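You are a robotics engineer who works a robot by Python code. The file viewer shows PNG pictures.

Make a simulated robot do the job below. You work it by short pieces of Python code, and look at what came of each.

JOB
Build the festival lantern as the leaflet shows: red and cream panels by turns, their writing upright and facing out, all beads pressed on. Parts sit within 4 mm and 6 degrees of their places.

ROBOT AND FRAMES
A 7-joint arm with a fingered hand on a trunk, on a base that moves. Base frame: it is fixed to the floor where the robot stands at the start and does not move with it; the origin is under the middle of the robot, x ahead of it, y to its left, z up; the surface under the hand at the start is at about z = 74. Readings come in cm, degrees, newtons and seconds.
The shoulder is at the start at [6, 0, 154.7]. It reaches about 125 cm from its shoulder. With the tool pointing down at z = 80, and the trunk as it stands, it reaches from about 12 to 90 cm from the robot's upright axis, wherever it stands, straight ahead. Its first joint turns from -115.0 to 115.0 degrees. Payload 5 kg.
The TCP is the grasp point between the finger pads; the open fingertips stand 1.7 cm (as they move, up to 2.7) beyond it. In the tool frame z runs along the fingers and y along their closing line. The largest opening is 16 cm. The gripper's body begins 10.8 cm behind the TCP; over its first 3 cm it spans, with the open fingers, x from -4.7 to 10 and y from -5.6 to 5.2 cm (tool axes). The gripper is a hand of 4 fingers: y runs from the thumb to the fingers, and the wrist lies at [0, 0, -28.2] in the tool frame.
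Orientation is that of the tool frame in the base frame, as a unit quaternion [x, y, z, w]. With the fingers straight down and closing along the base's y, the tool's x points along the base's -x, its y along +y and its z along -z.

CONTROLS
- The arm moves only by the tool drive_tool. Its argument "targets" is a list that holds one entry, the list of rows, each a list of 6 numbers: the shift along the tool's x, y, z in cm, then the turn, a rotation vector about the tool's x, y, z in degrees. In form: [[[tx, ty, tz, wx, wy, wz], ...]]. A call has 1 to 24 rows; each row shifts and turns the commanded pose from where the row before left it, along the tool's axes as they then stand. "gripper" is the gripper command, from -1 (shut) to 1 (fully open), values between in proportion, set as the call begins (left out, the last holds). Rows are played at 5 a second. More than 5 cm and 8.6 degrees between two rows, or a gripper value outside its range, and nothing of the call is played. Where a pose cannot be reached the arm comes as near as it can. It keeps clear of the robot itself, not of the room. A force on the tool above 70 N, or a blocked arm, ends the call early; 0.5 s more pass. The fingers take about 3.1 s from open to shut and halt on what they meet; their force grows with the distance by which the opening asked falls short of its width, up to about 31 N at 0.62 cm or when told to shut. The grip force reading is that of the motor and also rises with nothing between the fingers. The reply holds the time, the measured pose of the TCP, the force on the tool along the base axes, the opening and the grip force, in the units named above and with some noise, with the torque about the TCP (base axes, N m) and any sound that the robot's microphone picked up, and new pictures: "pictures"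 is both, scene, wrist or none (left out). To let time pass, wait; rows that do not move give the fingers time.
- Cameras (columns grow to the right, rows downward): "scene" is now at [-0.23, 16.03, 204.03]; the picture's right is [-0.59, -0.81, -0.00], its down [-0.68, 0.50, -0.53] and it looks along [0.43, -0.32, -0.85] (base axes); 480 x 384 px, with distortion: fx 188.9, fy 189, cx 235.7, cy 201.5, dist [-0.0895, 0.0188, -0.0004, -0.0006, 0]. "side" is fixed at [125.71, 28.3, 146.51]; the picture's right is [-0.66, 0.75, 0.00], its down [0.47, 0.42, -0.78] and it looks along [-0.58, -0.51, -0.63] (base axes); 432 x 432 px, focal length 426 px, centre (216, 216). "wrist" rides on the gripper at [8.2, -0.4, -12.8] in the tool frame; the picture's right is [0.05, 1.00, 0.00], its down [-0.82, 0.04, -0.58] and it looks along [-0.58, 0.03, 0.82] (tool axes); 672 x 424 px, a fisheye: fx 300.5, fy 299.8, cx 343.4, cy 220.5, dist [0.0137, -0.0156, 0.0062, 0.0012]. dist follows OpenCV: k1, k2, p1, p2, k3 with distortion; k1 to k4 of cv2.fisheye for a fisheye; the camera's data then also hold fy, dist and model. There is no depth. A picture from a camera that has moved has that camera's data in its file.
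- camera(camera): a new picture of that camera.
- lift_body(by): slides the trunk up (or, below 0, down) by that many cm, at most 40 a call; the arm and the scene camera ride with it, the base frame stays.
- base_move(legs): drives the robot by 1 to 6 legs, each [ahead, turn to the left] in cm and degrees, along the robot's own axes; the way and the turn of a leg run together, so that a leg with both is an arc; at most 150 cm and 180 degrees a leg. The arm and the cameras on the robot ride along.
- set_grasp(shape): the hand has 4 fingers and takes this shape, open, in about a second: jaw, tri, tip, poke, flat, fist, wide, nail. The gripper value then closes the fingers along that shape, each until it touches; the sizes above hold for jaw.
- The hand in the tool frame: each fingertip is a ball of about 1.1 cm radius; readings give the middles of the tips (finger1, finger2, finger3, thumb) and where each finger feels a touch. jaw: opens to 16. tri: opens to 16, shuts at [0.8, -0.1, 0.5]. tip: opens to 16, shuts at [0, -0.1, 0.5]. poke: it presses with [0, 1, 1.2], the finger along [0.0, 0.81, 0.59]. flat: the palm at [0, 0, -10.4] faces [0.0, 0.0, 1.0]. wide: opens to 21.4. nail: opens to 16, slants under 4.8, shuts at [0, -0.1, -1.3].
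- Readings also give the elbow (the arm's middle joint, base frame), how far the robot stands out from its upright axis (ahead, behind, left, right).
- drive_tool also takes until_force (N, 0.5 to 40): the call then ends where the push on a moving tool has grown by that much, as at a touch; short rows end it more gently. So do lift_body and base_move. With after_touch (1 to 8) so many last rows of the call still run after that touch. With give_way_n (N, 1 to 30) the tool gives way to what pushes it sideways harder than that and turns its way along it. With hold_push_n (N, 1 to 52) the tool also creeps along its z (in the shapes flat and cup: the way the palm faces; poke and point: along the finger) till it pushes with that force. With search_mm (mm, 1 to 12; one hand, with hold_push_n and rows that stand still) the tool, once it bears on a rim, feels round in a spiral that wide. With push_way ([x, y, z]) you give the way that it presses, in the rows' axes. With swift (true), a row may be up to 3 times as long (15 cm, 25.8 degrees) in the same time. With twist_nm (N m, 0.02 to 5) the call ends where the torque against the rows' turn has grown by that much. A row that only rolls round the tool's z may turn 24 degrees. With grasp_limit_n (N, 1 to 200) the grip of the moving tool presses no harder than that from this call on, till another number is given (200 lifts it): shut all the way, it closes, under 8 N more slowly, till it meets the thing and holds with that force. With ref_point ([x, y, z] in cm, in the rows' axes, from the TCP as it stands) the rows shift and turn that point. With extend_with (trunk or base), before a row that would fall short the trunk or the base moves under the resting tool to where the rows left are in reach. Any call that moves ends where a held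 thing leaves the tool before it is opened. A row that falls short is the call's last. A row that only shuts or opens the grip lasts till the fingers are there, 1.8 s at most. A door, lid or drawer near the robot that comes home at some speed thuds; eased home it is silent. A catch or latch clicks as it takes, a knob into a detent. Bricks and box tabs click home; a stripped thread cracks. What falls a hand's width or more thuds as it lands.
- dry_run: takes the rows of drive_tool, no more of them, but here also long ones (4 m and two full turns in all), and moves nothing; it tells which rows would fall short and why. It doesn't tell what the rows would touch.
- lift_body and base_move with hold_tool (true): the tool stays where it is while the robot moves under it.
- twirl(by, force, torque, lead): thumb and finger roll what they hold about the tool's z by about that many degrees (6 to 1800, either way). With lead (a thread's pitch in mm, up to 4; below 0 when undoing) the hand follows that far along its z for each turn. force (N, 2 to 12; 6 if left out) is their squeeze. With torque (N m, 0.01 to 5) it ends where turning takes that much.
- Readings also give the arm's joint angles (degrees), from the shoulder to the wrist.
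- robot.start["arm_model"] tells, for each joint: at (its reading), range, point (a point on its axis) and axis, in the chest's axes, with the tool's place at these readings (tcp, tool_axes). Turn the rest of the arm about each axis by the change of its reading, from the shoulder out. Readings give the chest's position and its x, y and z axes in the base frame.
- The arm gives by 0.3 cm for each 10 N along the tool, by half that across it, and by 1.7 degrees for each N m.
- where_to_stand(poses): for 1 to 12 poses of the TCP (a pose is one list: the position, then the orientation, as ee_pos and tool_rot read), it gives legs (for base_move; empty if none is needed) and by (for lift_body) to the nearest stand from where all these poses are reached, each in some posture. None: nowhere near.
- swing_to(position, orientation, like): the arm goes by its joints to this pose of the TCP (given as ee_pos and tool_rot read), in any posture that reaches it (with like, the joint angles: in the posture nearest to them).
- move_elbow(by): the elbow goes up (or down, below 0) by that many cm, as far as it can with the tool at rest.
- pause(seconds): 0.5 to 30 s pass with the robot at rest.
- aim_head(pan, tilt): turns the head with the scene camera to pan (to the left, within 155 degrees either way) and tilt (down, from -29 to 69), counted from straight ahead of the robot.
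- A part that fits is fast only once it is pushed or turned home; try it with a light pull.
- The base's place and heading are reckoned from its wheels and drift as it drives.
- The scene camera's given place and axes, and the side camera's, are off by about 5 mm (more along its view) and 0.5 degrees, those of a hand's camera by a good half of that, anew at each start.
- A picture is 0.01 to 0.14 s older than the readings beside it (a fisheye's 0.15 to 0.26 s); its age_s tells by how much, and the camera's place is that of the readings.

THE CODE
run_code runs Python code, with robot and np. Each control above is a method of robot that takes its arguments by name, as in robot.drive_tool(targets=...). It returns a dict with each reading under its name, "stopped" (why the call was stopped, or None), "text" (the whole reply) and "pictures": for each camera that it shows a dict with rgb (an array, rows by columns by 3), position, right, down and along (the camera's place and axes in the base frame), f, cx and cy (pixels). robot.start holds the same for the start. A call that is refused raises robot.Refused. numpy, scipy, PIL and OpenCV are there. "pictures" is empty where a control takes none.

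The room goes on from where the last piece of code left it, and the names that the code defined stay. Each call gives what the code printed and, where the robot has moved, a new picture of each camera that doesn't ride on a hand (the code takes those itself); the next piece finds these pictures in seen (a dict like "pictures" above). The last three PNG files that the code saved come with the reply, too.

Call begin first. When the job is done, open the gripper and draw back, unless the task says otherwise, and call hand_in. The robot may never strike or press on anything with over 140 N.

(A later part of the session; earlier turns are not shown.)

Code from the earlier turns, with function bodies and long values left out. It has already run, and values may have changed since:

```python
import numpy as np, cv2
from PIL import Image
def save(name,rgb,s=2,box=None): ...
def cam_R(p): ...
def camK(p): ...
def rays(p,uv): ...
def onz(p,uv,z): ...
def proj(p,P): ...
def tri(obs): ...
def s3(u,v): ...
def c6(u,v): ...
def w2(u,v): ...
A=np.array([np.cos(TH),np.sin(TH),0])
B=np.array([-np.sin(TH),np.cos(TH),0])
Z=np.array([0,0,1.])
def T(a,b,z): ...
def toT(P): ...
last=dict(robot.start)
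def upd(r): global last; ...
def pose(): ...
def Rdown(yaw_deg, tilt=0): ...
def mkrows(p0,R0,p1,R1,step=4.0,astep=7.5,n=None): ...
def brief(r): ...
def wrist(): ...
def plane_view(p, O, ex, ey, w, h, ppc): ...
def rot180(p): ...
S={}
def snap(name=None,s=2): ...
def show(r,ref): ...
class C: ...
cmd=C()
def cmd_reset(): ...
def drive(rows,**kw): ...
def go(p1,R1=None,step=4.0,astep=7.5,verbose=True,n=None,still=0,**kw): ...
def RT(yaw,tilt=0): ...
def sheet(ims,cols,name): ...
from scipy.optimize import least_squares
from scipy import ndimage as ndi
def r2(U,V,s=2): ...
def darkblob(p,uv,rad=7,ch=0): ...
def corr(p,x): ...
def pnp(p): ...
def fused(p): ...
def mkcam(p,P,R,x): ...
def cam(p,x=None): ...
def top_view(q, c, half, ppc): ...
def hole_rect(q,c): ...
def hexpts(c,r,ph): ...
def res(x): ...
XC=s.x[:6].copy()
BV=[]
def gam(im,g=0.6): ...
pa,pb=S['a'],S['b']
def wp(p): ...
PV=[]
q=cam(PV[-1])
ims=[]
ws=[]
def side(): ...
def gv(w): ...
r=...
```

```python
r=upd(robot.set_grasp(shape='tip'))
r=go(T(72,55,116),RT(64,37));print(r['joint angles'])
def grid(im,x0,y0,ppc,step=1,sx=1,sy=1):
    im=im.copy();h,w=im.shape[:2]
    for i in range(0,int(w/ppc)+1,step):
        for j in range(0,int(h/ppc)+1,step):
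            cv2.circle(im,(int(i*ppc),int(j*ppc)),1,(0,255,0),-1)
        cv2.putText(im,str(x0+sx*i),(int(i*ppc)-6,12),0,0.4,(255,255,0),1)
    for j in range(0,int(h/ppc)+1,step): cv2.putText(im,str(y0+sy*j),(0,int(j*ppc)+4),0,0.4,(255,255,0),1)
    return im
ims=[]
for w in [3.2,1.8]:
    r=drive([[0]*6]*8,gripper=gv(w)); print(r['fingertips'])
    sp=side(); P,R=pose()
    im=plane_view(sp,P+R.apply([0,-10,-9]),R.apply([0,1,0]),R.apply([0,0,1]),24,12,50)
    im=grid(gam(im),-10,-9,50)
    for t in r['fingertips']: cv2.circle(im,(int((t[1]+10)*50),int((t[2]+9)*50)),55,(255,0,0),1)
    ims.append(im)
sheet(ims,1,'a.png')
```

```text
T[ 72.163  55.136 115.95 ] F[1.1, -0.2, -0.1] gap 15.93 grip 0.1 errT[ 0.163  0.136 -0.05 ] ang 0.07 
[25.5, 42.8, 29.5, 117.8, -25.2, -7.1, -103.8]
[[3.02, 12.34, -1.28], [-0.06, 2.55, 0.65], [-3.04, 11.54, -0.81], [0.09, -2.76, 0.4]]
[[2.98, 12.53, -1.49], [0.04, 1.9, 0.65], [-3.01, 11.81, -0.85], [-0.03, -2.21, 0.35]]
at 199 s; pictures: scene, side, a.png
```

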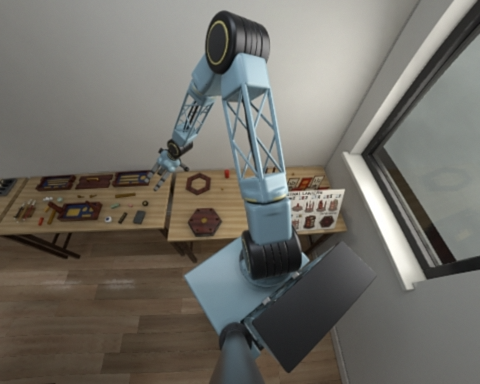

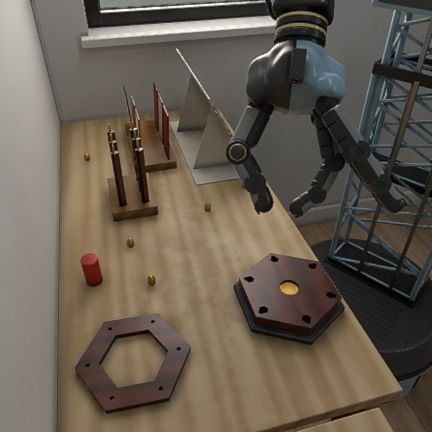

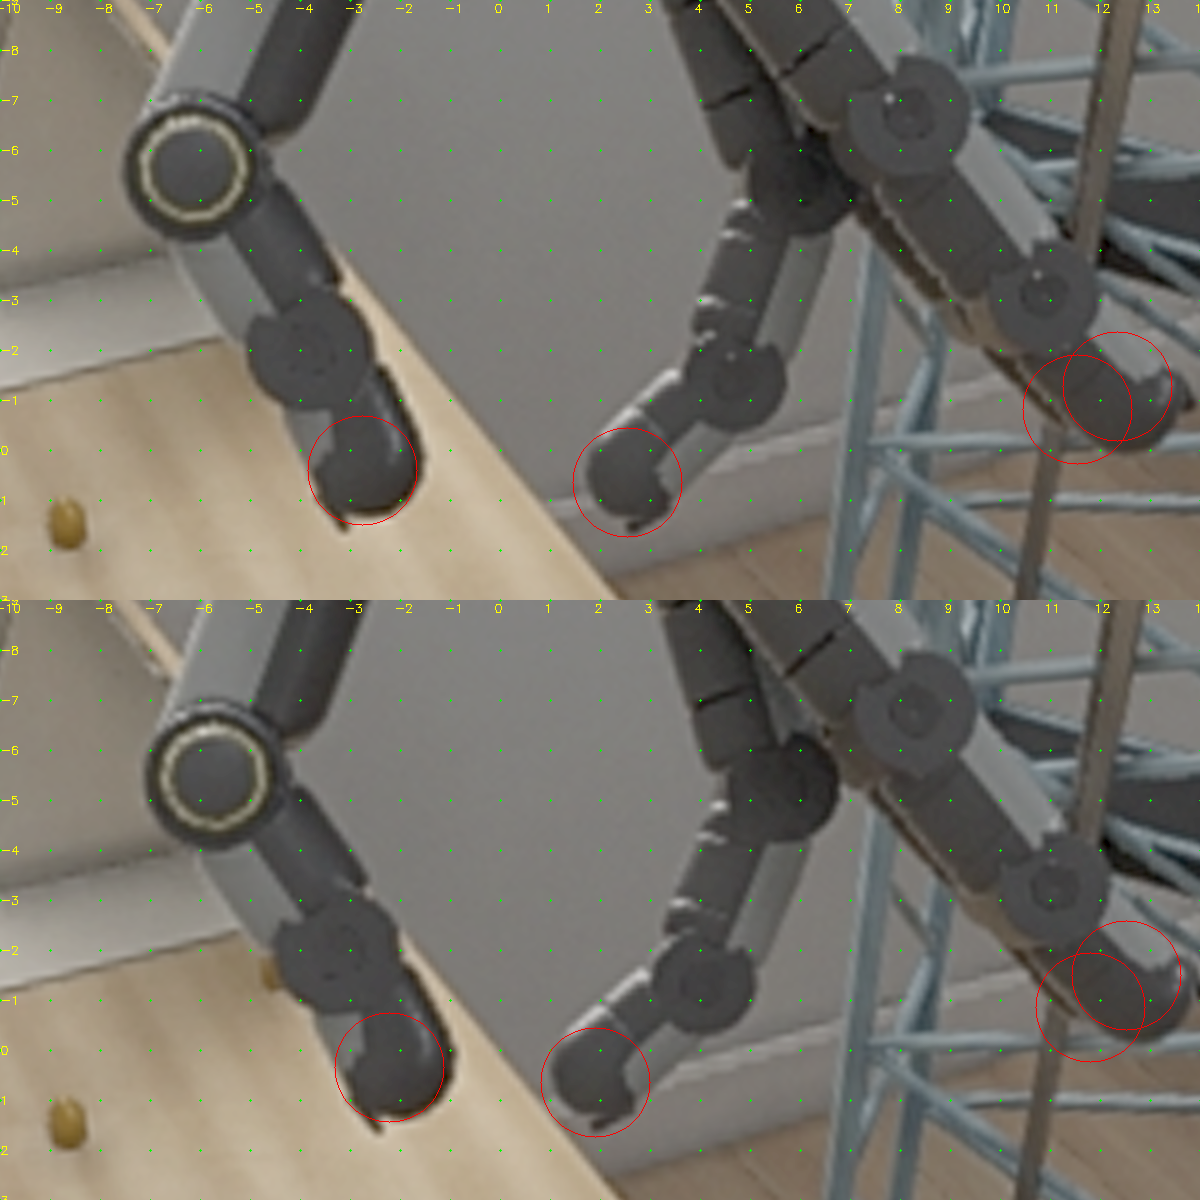

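```python
def samp(img,uv):
    return ndi.map_coordinates(img,[uv[...,1],uv[...,0]],order=1,mode='nearest')
def find_edges(q,P,Tn,rng=4,minc=4,feat=None,pol=0):
    uv=proj(q,P); t=proj(q,P+Tn*0.02)-uv; t/=np.linalg.norm(t,axis=1)[:,None]+1e-12
    nrm=np.c_[t[:,1],-t[:,0]]; ss=np.arange(-rng,rng+.01,0.25)
    if 'sm' not in q: q['sm']=ndi.gaussian_filter(q['rgb'].astype(float),(0.7,0.7,0))
    im=q['sm'] if feat is None else feat(q['sm'])[...,None]
    G=uv[:,None,:]+ss[None,:,None]*nrm[:,None,:]
    d=np.stack([samp(im[...,c],G+0.75*nrm[:,None,:])-samp(im[...,c],G-0.75*nrm[:,None,:]) for c in range(im.shape[2])],-1)
    g=np.linalg.norm(d,axis=-1) if pol==0 else np.maximum(pol*d[...,0],0)
    i=g.argmax(1); gm=g.max(1)
    w=np.maximum(g-0.7*gm[:,None],0)*(abs(ss[None,:]-ss[i][:,None])<=2); off=(w*ss).sum(1)/(w.sum(1)+1e-9)
    h,wd=q['rgb'].shape[:2]
    ok=(gm>minc)&(i>1)&(i<len(ss)-2)&(uv[:,0]>6)&(uv[:,0]<wd-6)&(uv[:,1]>6)&(uv[:,1]<h-6)
    return uv+nrm*off[:,None],nrm,ok
def edgefit(fn,x0,Q,rngs=(5,3,2.5),prior=None,verbose=True,**kw):
    x=np.array(x0,float);x00=x.copy()
    for rg in rngs:
        D=[];xr=x.copy()
        for q in Q:
            P,Tn,vis=fn(x,q,xr); e,nr,ok=find_edges(q,P,Tn,rg,**kw); D.append((e,nr,ok&vis))
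        def res(y):
            o=[((proj(q,fn(y,q,xr)[0])-e)*nr).sum(1)[ok] for q,(e,nr,ok) in zip(Q,D)]
            if prior is not None: o.append((y-x00)/np.array(prior)*0.3)
            return np.concatenate(o)
        s=least_squares(res,x,loss='cauchy',f_scale=0.5 if rg<4 else 1.0,diff_step=None); x=s.x
    if verbose: print('n',[int(d[2].sum()) for d in D],'mad %.2f'%np.median(abs(s.fun)))
    edgefit.D=D; edgefit.s=s
    return x
def polyedges(V,n=6,closed=True,margin=0.15):
    P=[];Tn=[];idx=[]
    for i in range(len(V) if closed else len(V)-1):
        a,b=V[i],V[(i+1)%len(V)]
        for t in np.linspace(margin,1-margin,n): P.append(a+(b-a)*t);Tn.append((b-a)/np.linalg.norm(b-a));idx.append(i)
    return np.array(P),np.array(Tn),np.array(idx)
def dirv(deg): return A*np.cos(np.radians(deg))+B*np.sin(np.radians(deg))
def circ(c,r,n=36):
    an=np.arange(n)*360/n; D=np.array([dirv(a) for a in an]); return c+r*D,np.cross(Z,D)
def overlay(q,P,s=3,box=None,pad=30,g=0.7,col=(0,255,0)):
    uv=proj(q,P)
    if box is None: box=(max(int(uv[:,0].min())-pad,0),max(int(uv[:,1].min())-pad,0),int(uv[:,0].max())+pad,int(uv[:,1].max())+pad)
    im=cv2.resize(gam(q['rgb'][box[1]:box[3],box[0]:box[2]],g),None,fx=s,fy=s,interpolation=cv2.INTER_CUBIC)
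    for u,v in uv: cv2.circle(im,(int(round((u-box[0]+.5)*s-.5)),int(round((v-box[1]+.5)*s-.5))),1,col,-1)
    return im[::-1,::-1].copy() if q.get('model')=='fisheye' else im
def hcat(ims,name=None):
    h=max(i.shape[0] for i in ims); o=np.concatenate([np.pad(i,((0,h-i.shape[0]),(0,4),(0,0))) for i in ims],1)
    if name:
        im=Image.fromarray(o)
        if im.width>1600: im=im.resize((1600,int(im.height*1600/im.width)),Image.LANCZOS)
        im.save(name)
    return o
def socket(c,ph,x):
    ro,wo,rm,wm,ri,wi=x; u=dirv(ph);v=dirv(ph+90)
    return np.array([c+u*ro-v*wo,c+u*ro+v*wo,c+u*rm+v*wm,c+u*ri+v*wi,c+u*ri-v*wi,c+u*rm-v*wm])
def base_fn(x,q,xr):
    c=T(*x[:3]); V=hexpts(c,x[4],x[3]); P,Tn,idx=polyedges(V,14,margin=.08)
    out=np.cross(Tn,Z); vis=((P-q['position'])*out).sum(1)>1.0
    Ps=[P];Ts=[Tn];vs=[vis]
    P,Tn=circ(c,x[5]); Ps.append(P);Ts.append(Tn);vs.append(((P-q['position'])*np.cross(Tn,Z)).sum(1)<0)
    for k in range(6):
        P,Tn,_=polyedges(socket(c,x[3]+60*k,x[6:12]),3,margin=.3);Ps.append(P);Ts.append(Tn);vs.append(np.ones(len(P),bool))
    return np.vstack(Ps),np.vstack(Ts),np.concatenate(vs)
QB=[cam(p) for p in BV]
xb=edgefit(base_fn,[59.04,37.85,78.4,29.3,10.6,2.0,9.65,.25,8.4,.9,7.65,.5],QB);print(xb)
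for q in QB:
    y=edgefit(lambda y,q,yr:base_fn(np.r_[y[0],y[1],xb[2],y[2],xb[4:]],q,None),xb[[0,1,3]],[q],rngs=(3,2.5),verbose=False);print(y)
Image.fromarray(overlay(QB[1],base_fn(xb,QB[1],xb)[0],4)).save('a.png')
```

```text
n [187, 182, 181, 177, 169] mad 0.29
[59.036 37.746 78.082 29.136 10.834  1.984  9.731  0.261  8.509  0.966  7.678  0.476]
[59.017 37.728 29.129]
[59.032 37.788 29.243]
[59.052 37.728 29.109]
[59.043 37.785 29.133]
[59.06  37.71  29.121]
at 199 s; pictures: a.png
```

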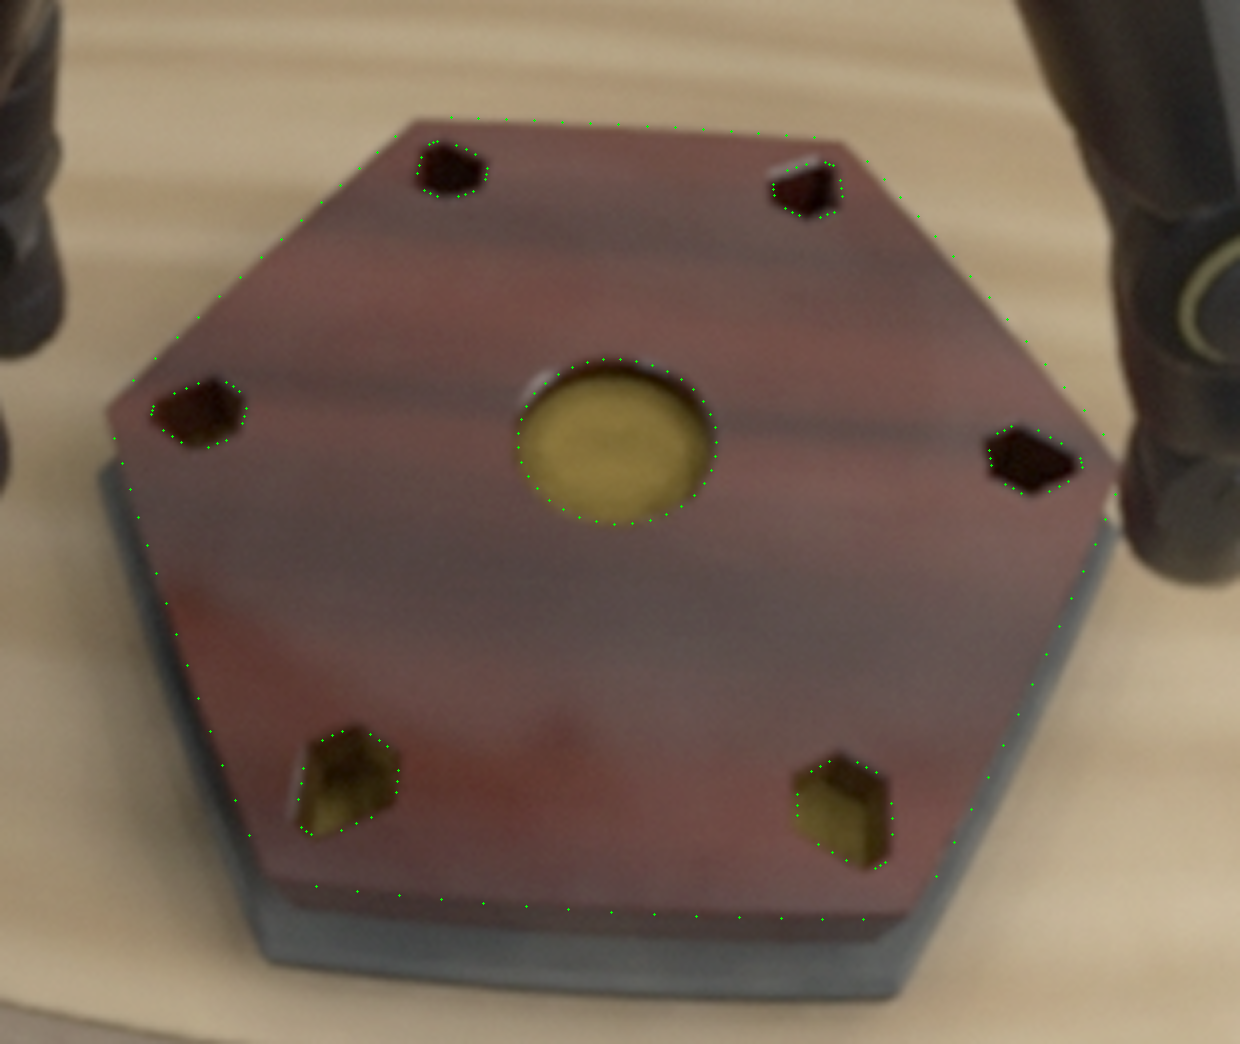

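```python
BASE=xb.copy()
r=go(T(75,35,105),RT(0,10),gripper=gv(9))
CV=[]
r=go(T(91,21.6,88),RT(0,10));CV.append(snap('a.png'));print(r['joint angles'])
r=go(T(90,27,87),RT(-40,10));CV.append(snap())
r=go(T(90,16,87),RT(40,10));CV.append(snap())
r=go(T(91,21.6,88),RT(0,15))
def rev_fn(prof):
    # silhouette of a convex body of revolution; prof(x)-> centre xy (T), list of (r,z)
    from scipy.spatial import ConvexHull
    cache={}
    def fn(x,q,xr):
        def pts(y):
            c,pr=prof(y); return np.vstack([circ(T(c[0],c[1],z),rr,48)[0] for rr,z in pr])
        key=(id(q),tuple(xr))
        if key not in cache:
            P=pts(xr); d=P-q['position']; ax=d.mean(0);ax/=np.linalg.norm(ax); e1=np.cross(ax,[.3,.2,1]);e1/=np.linalg.norm(e1);e2=np.cross(ax,e1)
            hv=ConvexHull(np.c_[d@e1,d@e2]/(d@ax)[:,None]).vertices
            I=[];J=[];W=[]
            for i,j in zip(hv,np.roll(hv,-1)):
                n=max(1,int(np.linalg.norm(P[i]-P[j])/0.25))
                for t in (np.arange(n)+.5)/n: I.append(i);J.append(j);W.append(t)
            cache[key]=(np.array(I),np.array(J),np.array(W)[:,None])
        I,J,W=cache[key]; P=pts(x); Tn=P[J]-P[I]
        return P[I]*(1-W)+P[J]*W,Tn/np.linalg.norm(Tn,axis=1)[:,None],np.ones(len(I),bool)
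    return fn
QC=[cam(p) for p in CV]
def redmask_c(q):
    im=q['rgb'].astype(float); m=(im[...,0]>2.6*im[...,1])&(im[...,0]>90); l,n=ndi.label(m); k=np.argmax(ndi.sum(m,l,range(1,n+1)))+1
    v,u=ndi.center_of_mass(l==k); return (u,v)
X,e=tri([(q,redmask_c(q)) for q in QC]);print(toT(X),e)
cf=rev_fn(lambda x:(x[:2],[(x[2],x[3]),(x[2],x[4])]))
xc=edgefit(cf,[toT(X)[0],toT(X)[1],1.8,74.1,81.2],QC,rngs=(9,5,3),feat=lambda im:im[...,1:2].sum(-1));print(xc)
hcat([overlay(q,cf(xc,q,xc)[0],4) for q in QC],'b.png')
Image.fromarray(grid(top_view(QC[0],T(99,22,74.1),10,30),32,109,30,2,-1,-1)).save('c.png')
```

```text
T[ 74.972  34.949 104.77 ] F[-0.6, -0.7, 1.5] gap 8.92 grip 0.0 errT[-0.028 -0.051 -0.23 ] ang 0.50 
T[90.933 21.369 88.26 ] F[-0.7, 0.4, 1.0] gap 8.93 grip 0.1 errT[-0.067 -0.231  0.26 ] ang 0.44 
[21.5, 69.5, -3.1, 86.3, 4.3, 14.8, -83.7]
T[89.977 26.966 87.03 ] F[-0.5, -0.1, -0.5] gap 8.93 grip 0.0 errT[-0.023 -0.034  0.03 ] ang 0.23 
T[90.082 16.112 86.81 ] F[-0.2, -1.3, 0.3] gap 8.93 grip 0.0 errT[ 0.082  0.112 -0.19 ] ang 0.43 
T[91.029 21.572 88.04 ] F[0.0, 0.0, -0.5] gap 8.93 grip 0.0 errT[ 0.029 -0.028  0.04 ] ang 0.26 
[98.409 20.26  79.288] [array([-2.4,  2.2]), array([-1.8, -5.7]), array([-0.7,  4.1])]
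n [102, 102, 102] mad 0.24
[98.808 20.673  1.832 74.024 80.852]
at 211 s; pictures: scene, side, a.png, b.png, c.png
```

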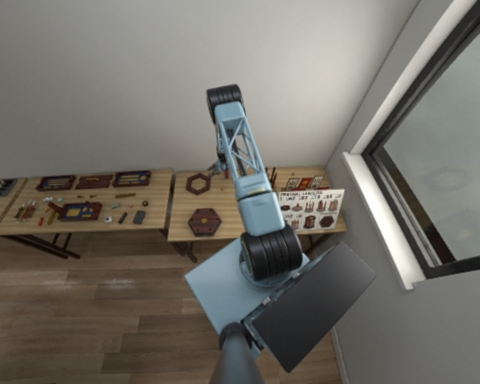

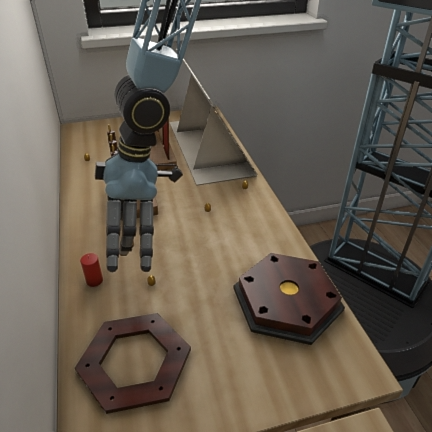

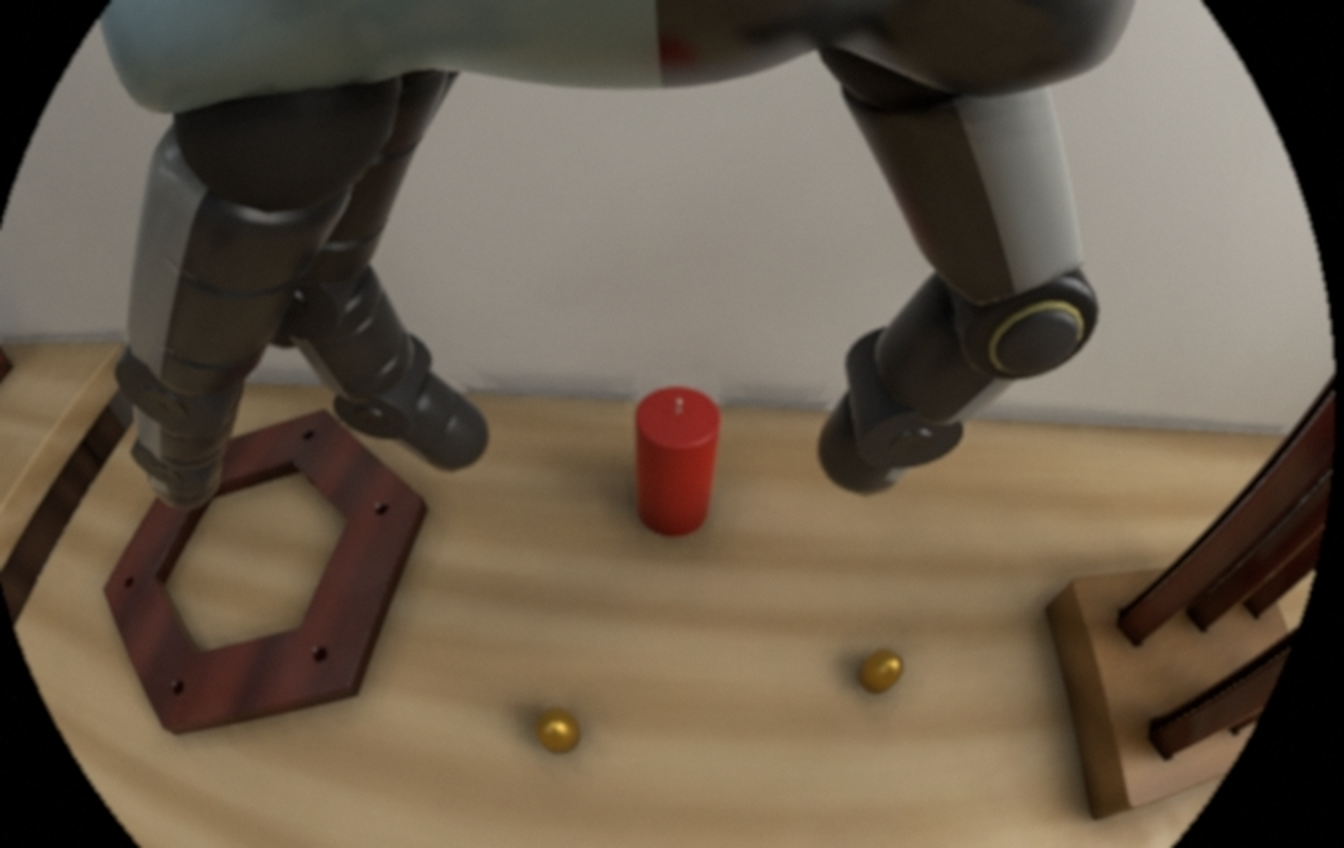

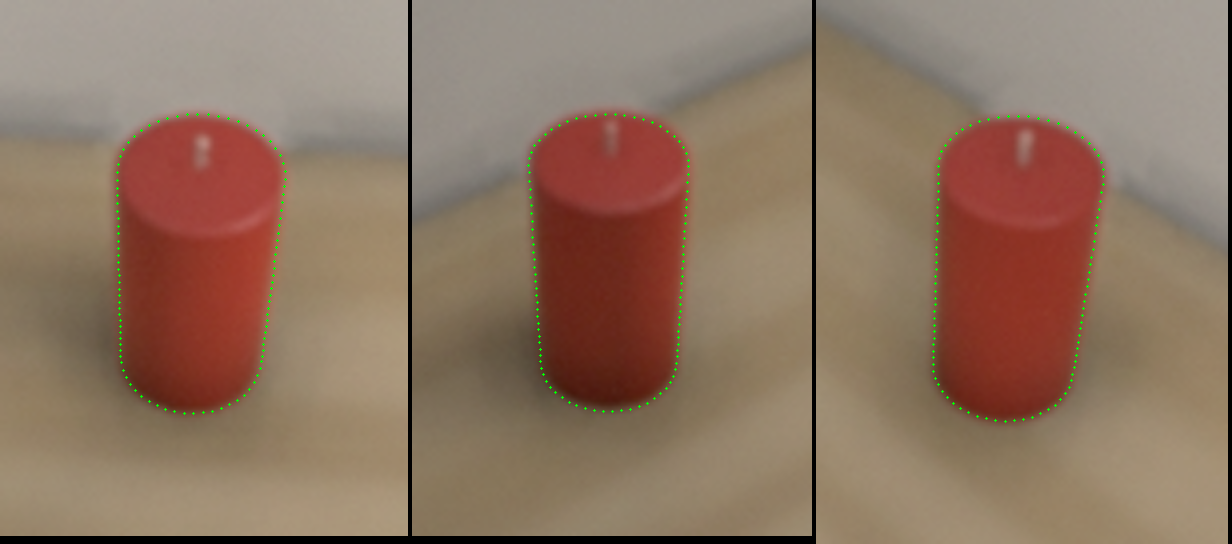

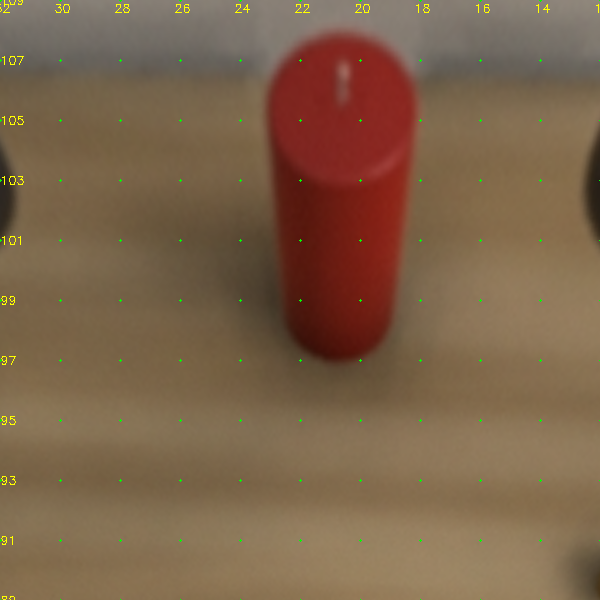

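```python
PIN=np.array([0,-0.12,0.5])
def at(P,R,off=None): return np.array(P)-R.apply(PIN if off is None else off)
def grip(w=None,g=None,n=1,**kw):
    r=drive([[0]*6]*n,gripper=gv(w) if g is None else g,**kw)
    return r
def feel(r): 
    return {k:v for k,v in r.items() if k in('finger_gap','grip_force','fingertips','mean force','stopped') or 'touch' in k or 'feel' in k or 'sound' in k or 'heard' in k}
Rg=RT(0,15)
r=go(at(T(xc[0],xc[1],86),Rg),Rg,gripper=gv(6.5),still=3)
r=go(at(T(xc[0],xc[1],79.3),Rg),Rg,step=1.5,until_force=4)
p0=snap()
r=grip(g=-1,n=8,grasp_limit_n=12);print(r['text'])
p1=snap()
r=go(cmd.p+Z*8,step=1.5);print(feel(r))
p2=snap()
hcat([gam(rot180(p))[100:330,220:460].repeat(2,0).repeat(2,1) for p in(p0,p1,p2)],'a.png');
```

```text
T[98.639 20.884 86.38 ] F[-0.7, 0.1, 0.1] gap 6.12 grip 0.0 errT[-0.04   0.091 -0.103] ang 0.29 
T[98.662 20.625 79.71 ] F[0.4, -0.1, 0.3] gap 6.38 grip 0.1 errT[-0.017 -0.168 -0.073] ang 0.29 
t: 219.3
ee_pos: [94.21, -35.77, 79.69]
tool_rot: [0.279, 0.952, -0.036, 0.123]
wrist_force: [-0.2, -0.3, 0.1]
mean force: [-0.12, -0.09, 0.07]
wrist_torque: [-0.01, -0.03, 0.01]
finger_gap: 3.27
grip_force: 11.8
shape: tip
fingertips: [[2.92, 9.48, 0.44], [0.07, 2.5, 0.62], [-2.99, 10.35, 0.08], [0.05, -2.96, 0.44]]
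touch: [-, [-0.01, 1.65, 0.61], -, [-0.09, -2.0, 0.45]]
joint angles: [22.1, 82.2, -4.5, 69.1, 7.1, 14.3, -86.1]
elbow: [65.33, -19.05, 144.92]
joints allow a turn about the tool's z of: [300.0, -140.0]
trunk travel left (down, up): [-78.2, 20.8]
robot x, y, heading: [13.36, 0.31, 0.2]
stands out: [90.9, 31.0, 35.0, 43.0]
chest position: [12.98, -0.05, 142.64]
chest axes: [[1.0, 0.0014, -0.0002], [-0.0014, 1.0, 0.0001], [0.0002, -0.0001, 1.0]]
head pan, tilt: [-36.3, 57.7]
T[98.657 20.8   87.61 ] F[-0.4, -0.5, -1.1] gap 3.27 grip 12.8 errT[-0.019  0.035 -0.161] ang 0.29 
{'stopped': None, 'finger_gap': 3.27, 'grip_force': 12.8, 'fingertips': [[2.92, 9.48, 0.44], [0.07, 2.5, 0.62], [-2.99, 9.49, 0.46], [0.05, -2.96, 0.44]], 'touch': [None, [0.03, 1.7, 0.58], None, [-0.05, -1.98, 0.45]]}
at 222 s; pictures: scene, side, a.png
```

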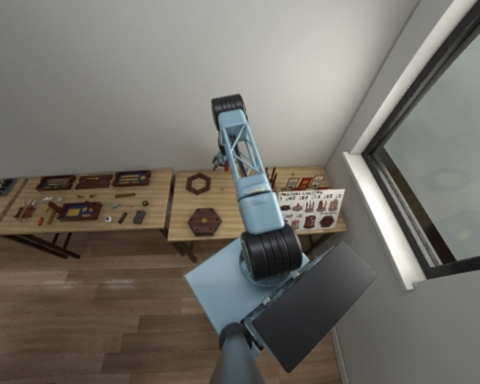

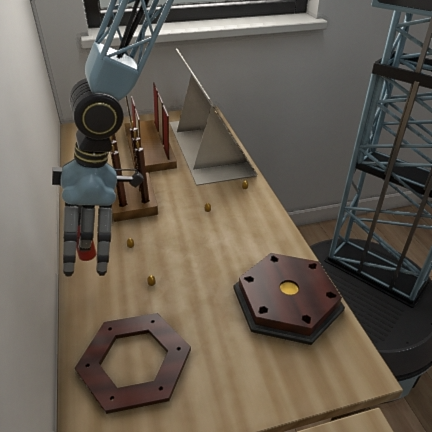

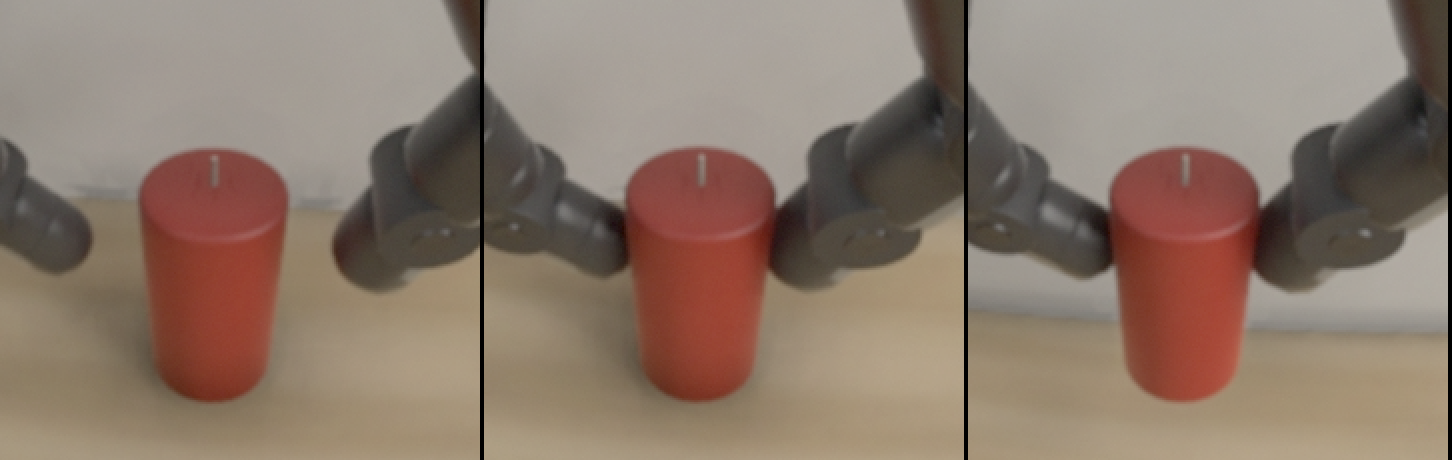

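```python
q=cam(p1)
y=edgefit(lambda y,q,yr:cf(np.r_[y,xc[2:]],q,np.r_[yr,xc[2:]]),xc[:2],[q],rngs=(4,3),feat=lambda im:im[...,0:1].sum(-1)-im[...,1:2].sum(-1));print(y)
offc=q['R'].inv().apply(T(y[0],y[1],74.03)-q['P']);print(offc)
r=go(cmd.p+Z*3)
r=go(at(T(59.04,37.75,84),Rg,offc),Rg,step=3)
r=go(at(T(59.04,37.75,79),Rg,offc),Rg,step=2)
p=snap();q=cam(p)
y=edgefit(lambda y,q,yr:base_fn(np.r_[y[0],y[1],xb[2],y[2],xb[4:]],q,None),xb[[0,1,3]],[q],rngs=(3,2.5));print(y,toT(q['P']+q['R'].apply(offc)))
Image.fromarray(overlay(q,np.vstack([circ(q['P']+q['R'].apply(offc),1.83)[0],base_fn(xb,q,xb)[0]]),3)).save('a.png')
```

```text
n [102] mad 0.53
[98.895 20.513]
[ 1.253 -0.141  5.478]
T[98.758 20.865 90.72 ] F[0.7, 0.7, -1.1] gap 3.27 grip 11.8 errT[ 0.085  0.094 -0.025] ang 0.17 
T[58.763 37.984 89.76 ] F[0.3, 0.2, -0.2] gap 3.25 grip 12.5 errT[-0.069  0.093  0.145] ang 0.16 
T[58.831 37.897 84.53 ] F[0.4, -0.4, -1.3] gap 3.25 grip 11.6 errT[-0.002  0.006 -0.085] ang 0.28 
n [128] mad 0.44
[58.977 37.754 29.14 ] [59.041 37.673 78.898]
at 228 s; pictures: scene, side, a.png
```

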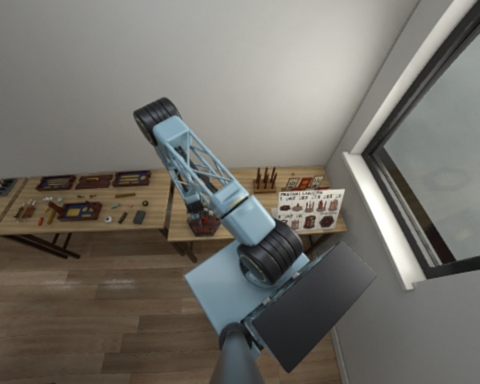

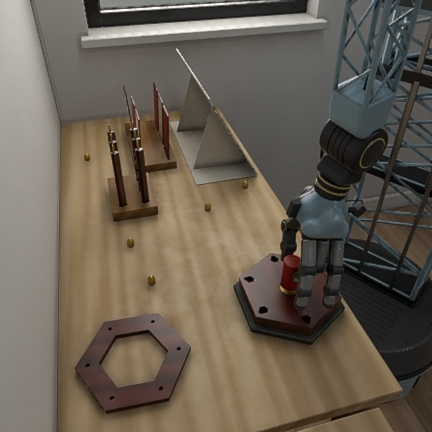

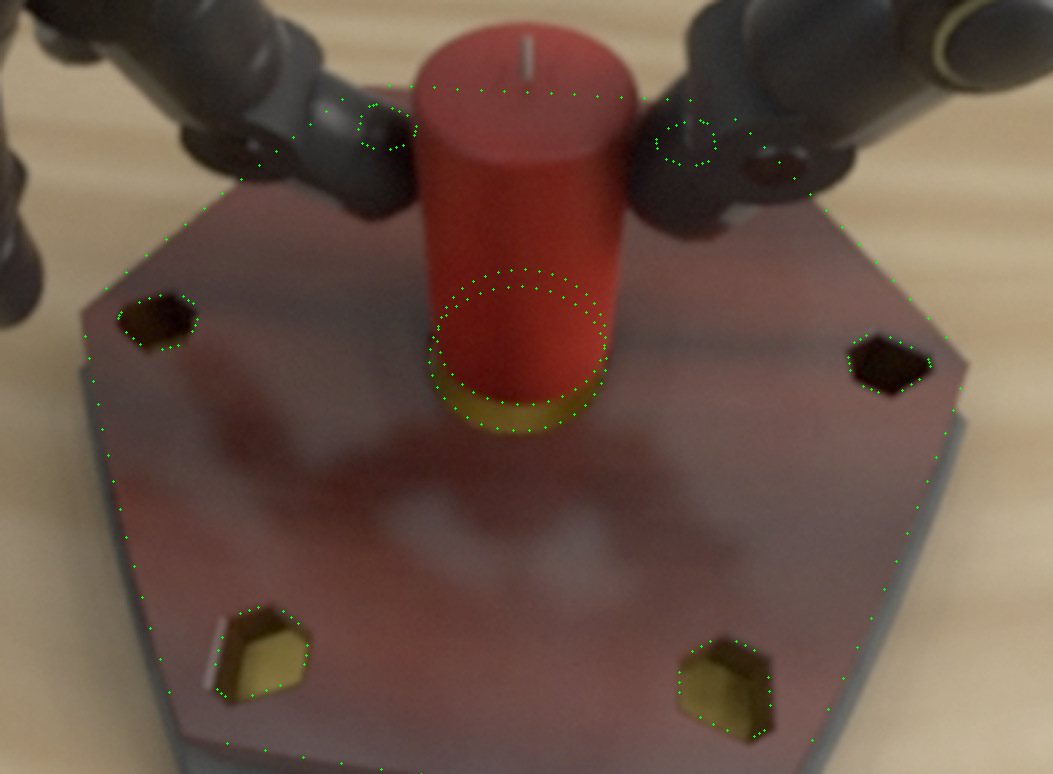

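```python
r=go(at(T(59.0,37.8,76.5),Rg,offc),Rg,step=0.2,until_force=3)
print(r['text'][:400])
p=snap();q=cam(p);print(toT(q['P']+q['R'].apply(offc)),last['mean force'])
Image.fromarray(overlay(q,np.vstack([circ(q['P']+q['R'].apply(offc),1.83)[0],circ(T(*xb[:3]),2)[0]]),5,pad=70)).save('a.png')
```

```text
T[58.793 37.956 82.92 ] F[0.4, -0.4, 1.1] gap 3.3 grip 12.2 errT[0.001 0.015 0.805] ang 0.28 STOP stopped in row 10: the force on the tool changed by as much as was asked; the commanded pose now lies on the row's line, as far along as the tool got
t: 230.1
ee_pos: [69.98, 0.3, 82.92]
tool_rot: [0.278, 0.952, -0.036, 0.123]
wrist_force: [0.4, -0.4, 1.1]
wrist_torque: [0.01, 0.0, -0.02]
finger_gap: 3.3
grip_force: 12.2
shape: tip
fingertips: [[2.92, 9.48, 0.44], [0.07, 2.5, 0.62], [-2.99, 9.49, 0.46], [0.05, -2.96, 0.44]]
touch: [-, [-0.02, 1.78, 0.61], -, [0.0, -2.03, 0.45]]
joint angles: [-6.6, 69.3, -1.4, 120.0, 21.3, -22.4, -71.8]
elbow: 
[59.102 37.779 77.336] [-0.48, 0.0, 0.62]
at 231 s; pictures: scene, side, a.png
```

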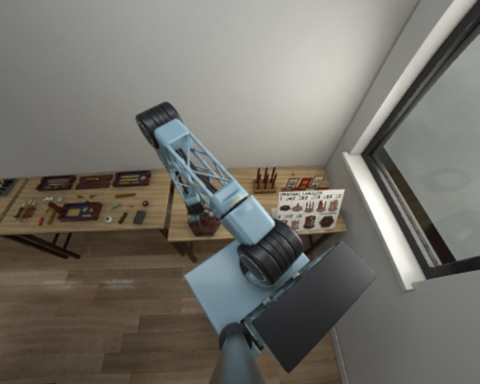

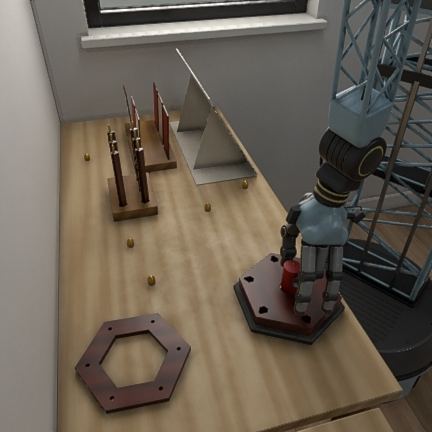

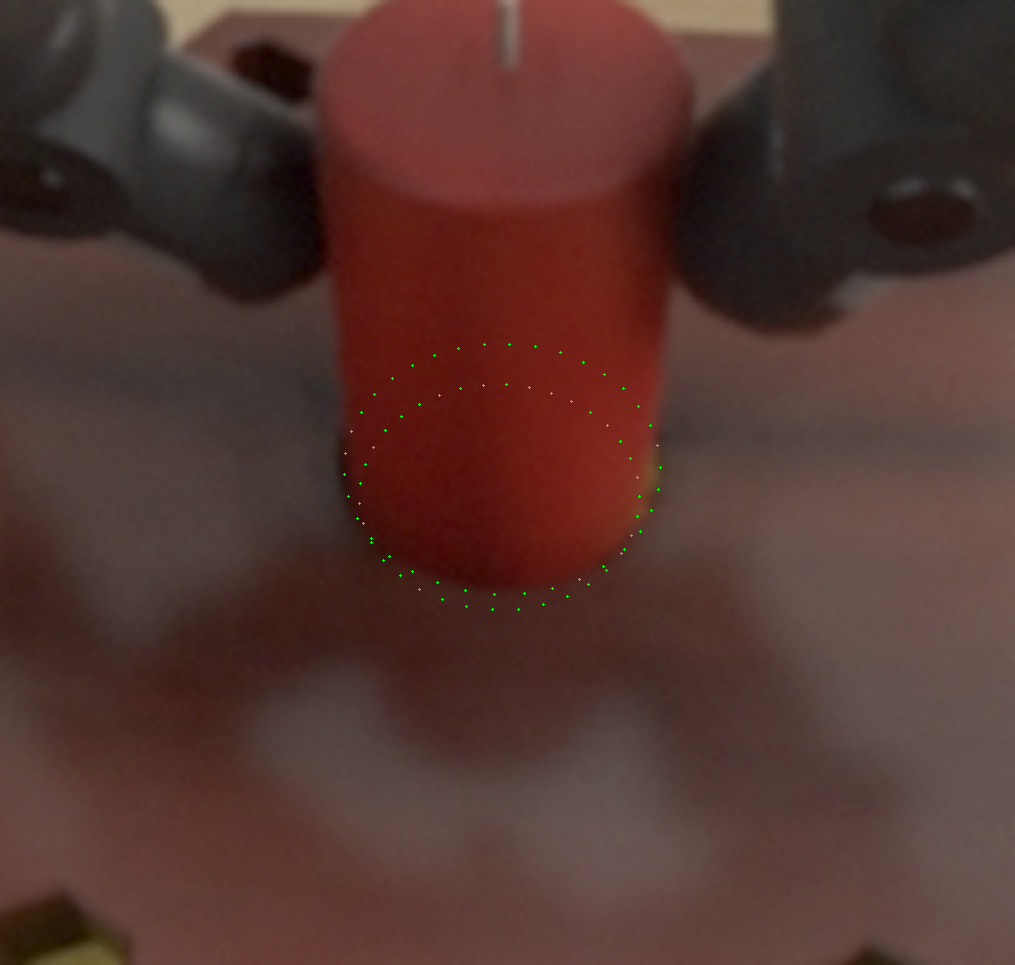

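```python
r=go(cmd.p-Z*0.5,step=0.1,until_force=5)
r=upd(robot.pause(seconds=0.5));print(r['mean force'],toT(pose()[0]+pose()[1].apply(offc)))
r=grip(6.5,n=3);print(feel(r))
r=go(cmd.p+Z*8,step=2)
CV=[snap()]
r=go(T(58,45,92),RT(-80,0));CV.append(snap())
QC=[cam(p) for p in CV]
def cyl_top(x,q,xr):
    P,Tn=circ(T(*x[:3]),1.83); return P,Tn,((P-q['position'])*np.cross(Tn,Z)).sum(1)>0
y=edgefit(cyl_top,[59.04,37.75,84.2],QC,rngs=(4,3));print(y)
hcat([overlay(q,cyl_top(y,q,y)[0],4,pad=70) for q in QC],'a.png');
```

```text
T[58.788 37.964 82.9  ] F[-0.5, 0.5, 2.2] gap 3.29 grip 12.1 errT[-0.005  0.008  0.48 ] ang 0.28 STOP stopped in row 4: the force on the tool changed by as much as was asked; the commanded pose now lies on the row's line, as far along as the tool got
[-0.26, -0.4, 1.35] [58.968 37.822 77.294]
{'stopped': None, 'mean force': [0.12, 0.0, 0.5], 'finger_gap': 6.43, 'grip_force': 0.1, 'fingertips': [[2.94, 11.83, -0.92], [0.07, 4.32, 0.68], [-3.03, 12.31, -1.25], [-0.01, -4.5, 0.42]]}
T[58.821 37.986 91.13 ] F[0.8, 0.4, 0.2] gap 6.44 grip 0.2 errT[0.034 0.022 0.23 ] ang 0.28 
T[57.966 44.762 92.04 ] F[-0.1, -0.3, 0.4] gap 6.44 grip 0.1 errT[-0.034 -0.238  0.04 ] ang 0.33 
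n [20, 17] mad 0.29
[58.958 37.791 84.476]
at 240 s; pictures: scene, side, a.png
```

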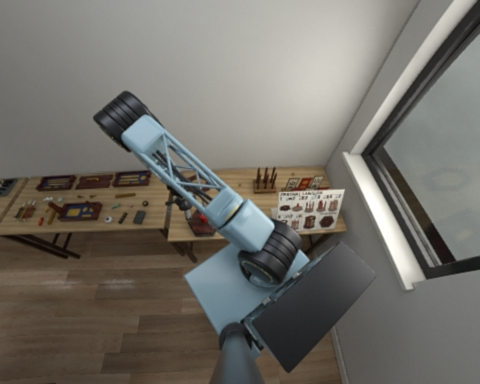

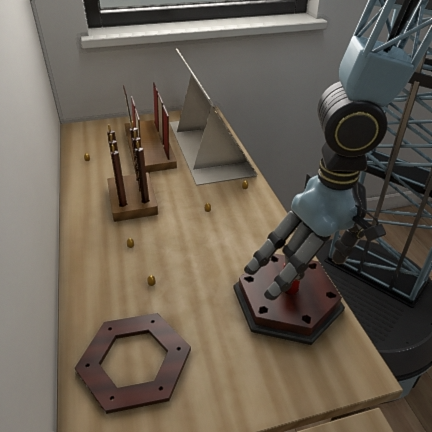

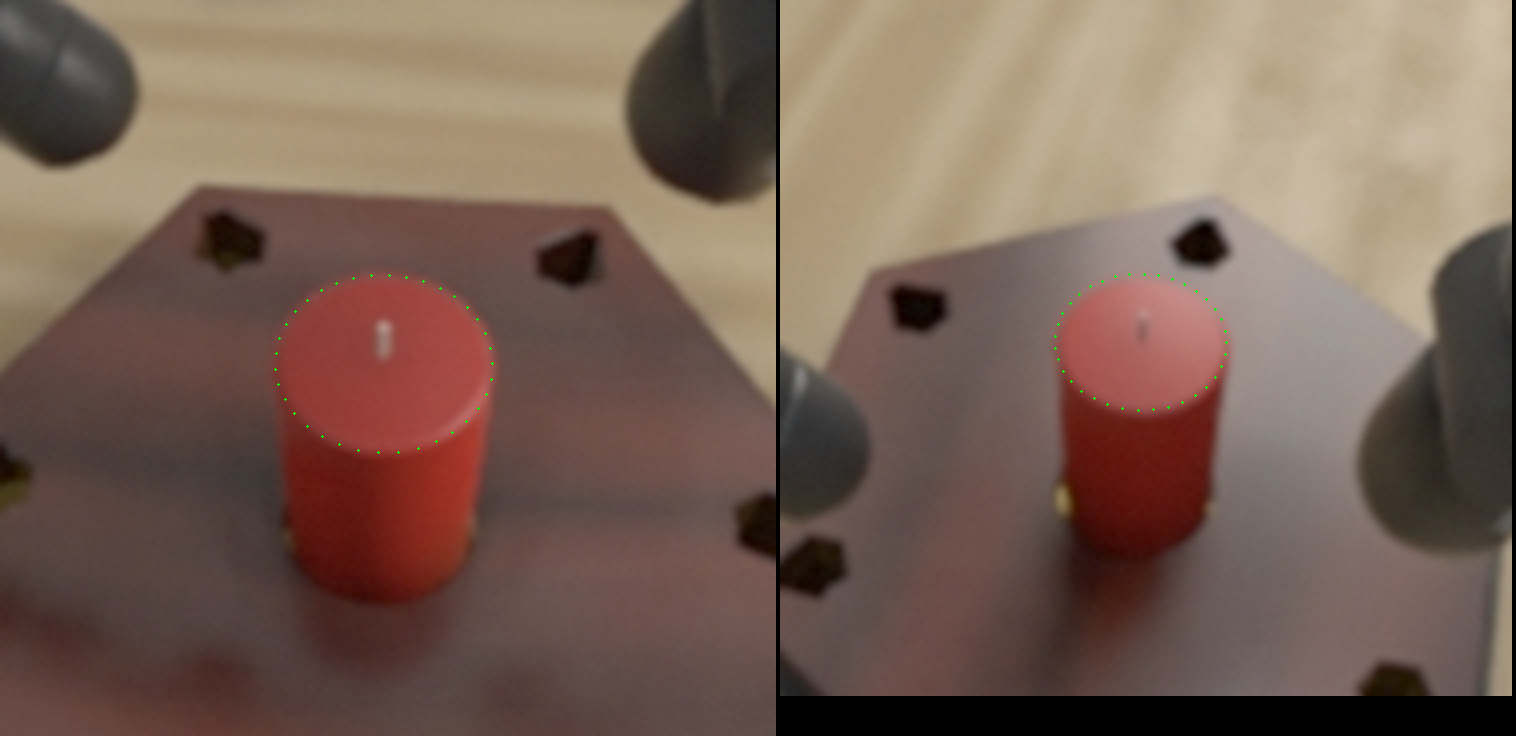

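```python
r=go(T(70,25,104),RT(-90,0),gripper=1)
RV=[]
r=go(T(87,-2,100),RT(-90,0));RV.append(snap())
r=go(T(82,-7.6,99.5),RT(0,5));RV.append(snap())
r=go(T(87,-13,100),RT(90,0));RV.append(snap());print(r['joint angles'])
QR=[cam(p) for p in RV]+[cam(p) for p in PV]
sheet([gam(rot180(p),.8) for p in RV+PV[1:2]],2,'a.png')
```

```text
T[ 69.964  25.241 103.8  ] F[-1.1, -0.2, -1.4] gap 16.0 grip 0.1 errT[-0.036  0.241 -0.2  ] ang 0.12 
T[ 87.119  -2.104 100.08 ] F[0.1, -0.5, -0.7] gap 16.0 grip 0.0 errT[ 0.119 -0.104  0.08 ] ang 0.32 
T[82.043 -7.642 99.47 ] F[-0.7, 0.0, 0.1] gap 16.0 grip 0.0 errT[ 0.043 -0.042 -0.03 ] ang 0.20 
T[ 87.044 -13.049 100.14 ] F[-0.1, 0.0, -0.2] gap 16.0 grip 0.0 errT[ 0.044 -0.049  0.14 ] ang 0.18 
[68.1, 63.5, 26.1, 86.2, -38.2, 39.2, -171.9]
at 251 s; pictures: scene, side, a.png
```

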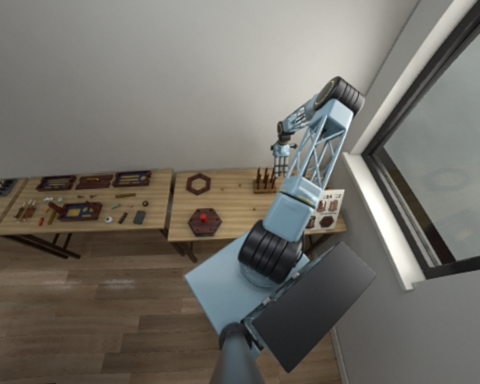

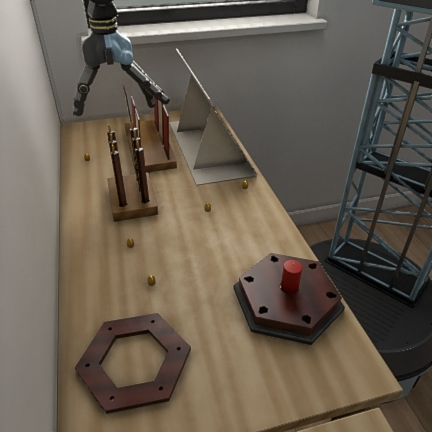

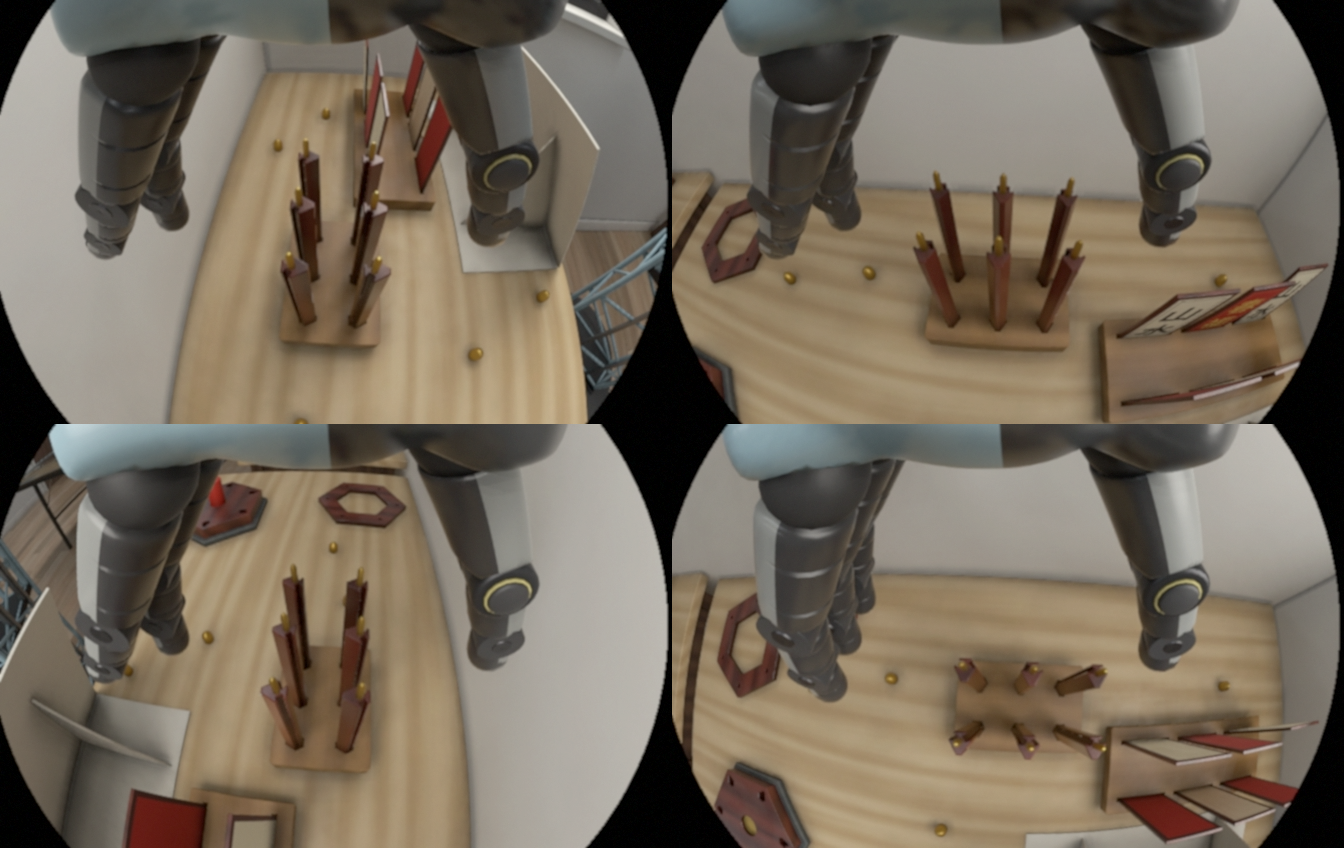

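```python
SEC=np.array([1.18,0.24,-0.09,0.85,-0.75,0.49])
def post_frame(x):
    top=T(*x[:3]); ax=Z+A*x[3]/15+B*x[4]/15; ax/=np.linalg.norm(ax)   # lean: cm per 15 cm
    u=dirv(x[5]); u=u-ax*(u@ax);u/=np.linalg.norm(u); return top,u,np.cross(ax,u),ax
def secpts(sec):
    uo,wo,um,wm,ui,wi=sec
    return np.array([[uo,-wo],[uo,wo],[um,wm],[ui,wi],[ui,-wi],[um,-wm]])
def post_edges(fr,q,frr,sec=None,L=(0.3,14.5),bottom=None,nv=20):
    sec=SEC if sec is None else sec
    top,u,v,ax=fr; s=secpts(sec); V=top+s[:,:1]*u+s[:,1:]*v
    tr,ur,vr,ar=frr; sr=secpts(SEC); Vr=tr+sr[:,:1]*ur+sr[:,1:]*vr
    d=tr-q['position']; d=d-ar*(d@ar); dist=np.linalg.norm(d); d/=dist; lat=np.cross(ar,d)
    W=Vr-q['position']; an=np.arctan2(W@lat,W@d)
    Ps=[];Ts=[];vs=[]
    for i in(an.argmin(),an.argmax()):
        t=np.linspace(L[0],L[1],nv); Ps.append(V[i]-t[:,None]*ax);Ts.append(np.tile(ax,(nv,1)));vs.append(np.full(nv,dist>2.5))
    for i in(0,1,3,5):
        j=(i+1)%6; P,Tn,_=polyedges(V[[i,j]],2 if i==0 else 4,False,0.25); Ps.append(P);Ts.append(Tn)
        vs.append(np.full(len(P),np.cross(Vr[j]-Vr[i],ar)@(Vr[i]-q['position'])>0.3))
    if bottom is not None:
        for i in range(6):
            j=(i+1)%6; P,Tn,_=polyedges(V[[i,j]]-ax*bottom,3,False,0.25); Ps.append(P);Ts.append(Tn)
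            vs.append(np.full(len(P),np.cross(Vr[j]-Vr[i],ar)@(Vr[i]-q['position'])<-0.3))
    return np.vstack(Ps),np.vstack(Ts),np.concatenate(vs)
def post_fn(x,q,xr): return post_edges(post_frame(x),q,post_frame(xr))
POSTS={}
for nm,a,b in [('FL',83.9,-2.15),('FM',83.9,-7.65),('FR',83.9,-13.1),('BL',89.6,-2.25),('BM',89.6,-7.7),('BR',89.6,-13.1)]:
    x=edgefit(post_fn,[a,b,93,0,0,180],QR,rngs=(6,4,3,2.5),prior=[1,1,1,.3,.3,4]);print(nm,x);POSTS[nm]=x
def vis_pts(t): return t[0][t[2]]
hcat([overlay(q,np.vstack([vis_pts(post_fn(x,q,x)) for x in POSTS.values()]),4,pad=20) for q in QR[:3]],'a.png');
```

```text
n [43, 40, 38, 36, 36, 50] mad 0.49
FL [ 83.637  -2.153  93.121   0.078  -0.017 180.112]
n [39, 39, 40, 29, 44, 13] mad 0.51
FM [ 83.6    -7.606  93.134   0.057   0.034 175.587]
n [30, 42, 38, 47, 45, 0] mad 0.41
FR [ 83.471 -13.201  93.043  -0.047  -0.08  172.358]
n [43, 46, 37, 43, 48, 4] mad 0.37
BL [ 89.637  -2.166  93.068   0.07    0.13  181.53 ]
n [39, 37, 44, 38, 48, 10] mad 0.59
BM [ 89.552  -7.746  93.178   0.006  -0.116 174.664]
n [39, 43, 41, 43, 48, 0] mad 0.29
BR [ 89.416 -13.224  93.008  -0.078   0.023 176.76 ]
at 251 s; pictures: a.png
```

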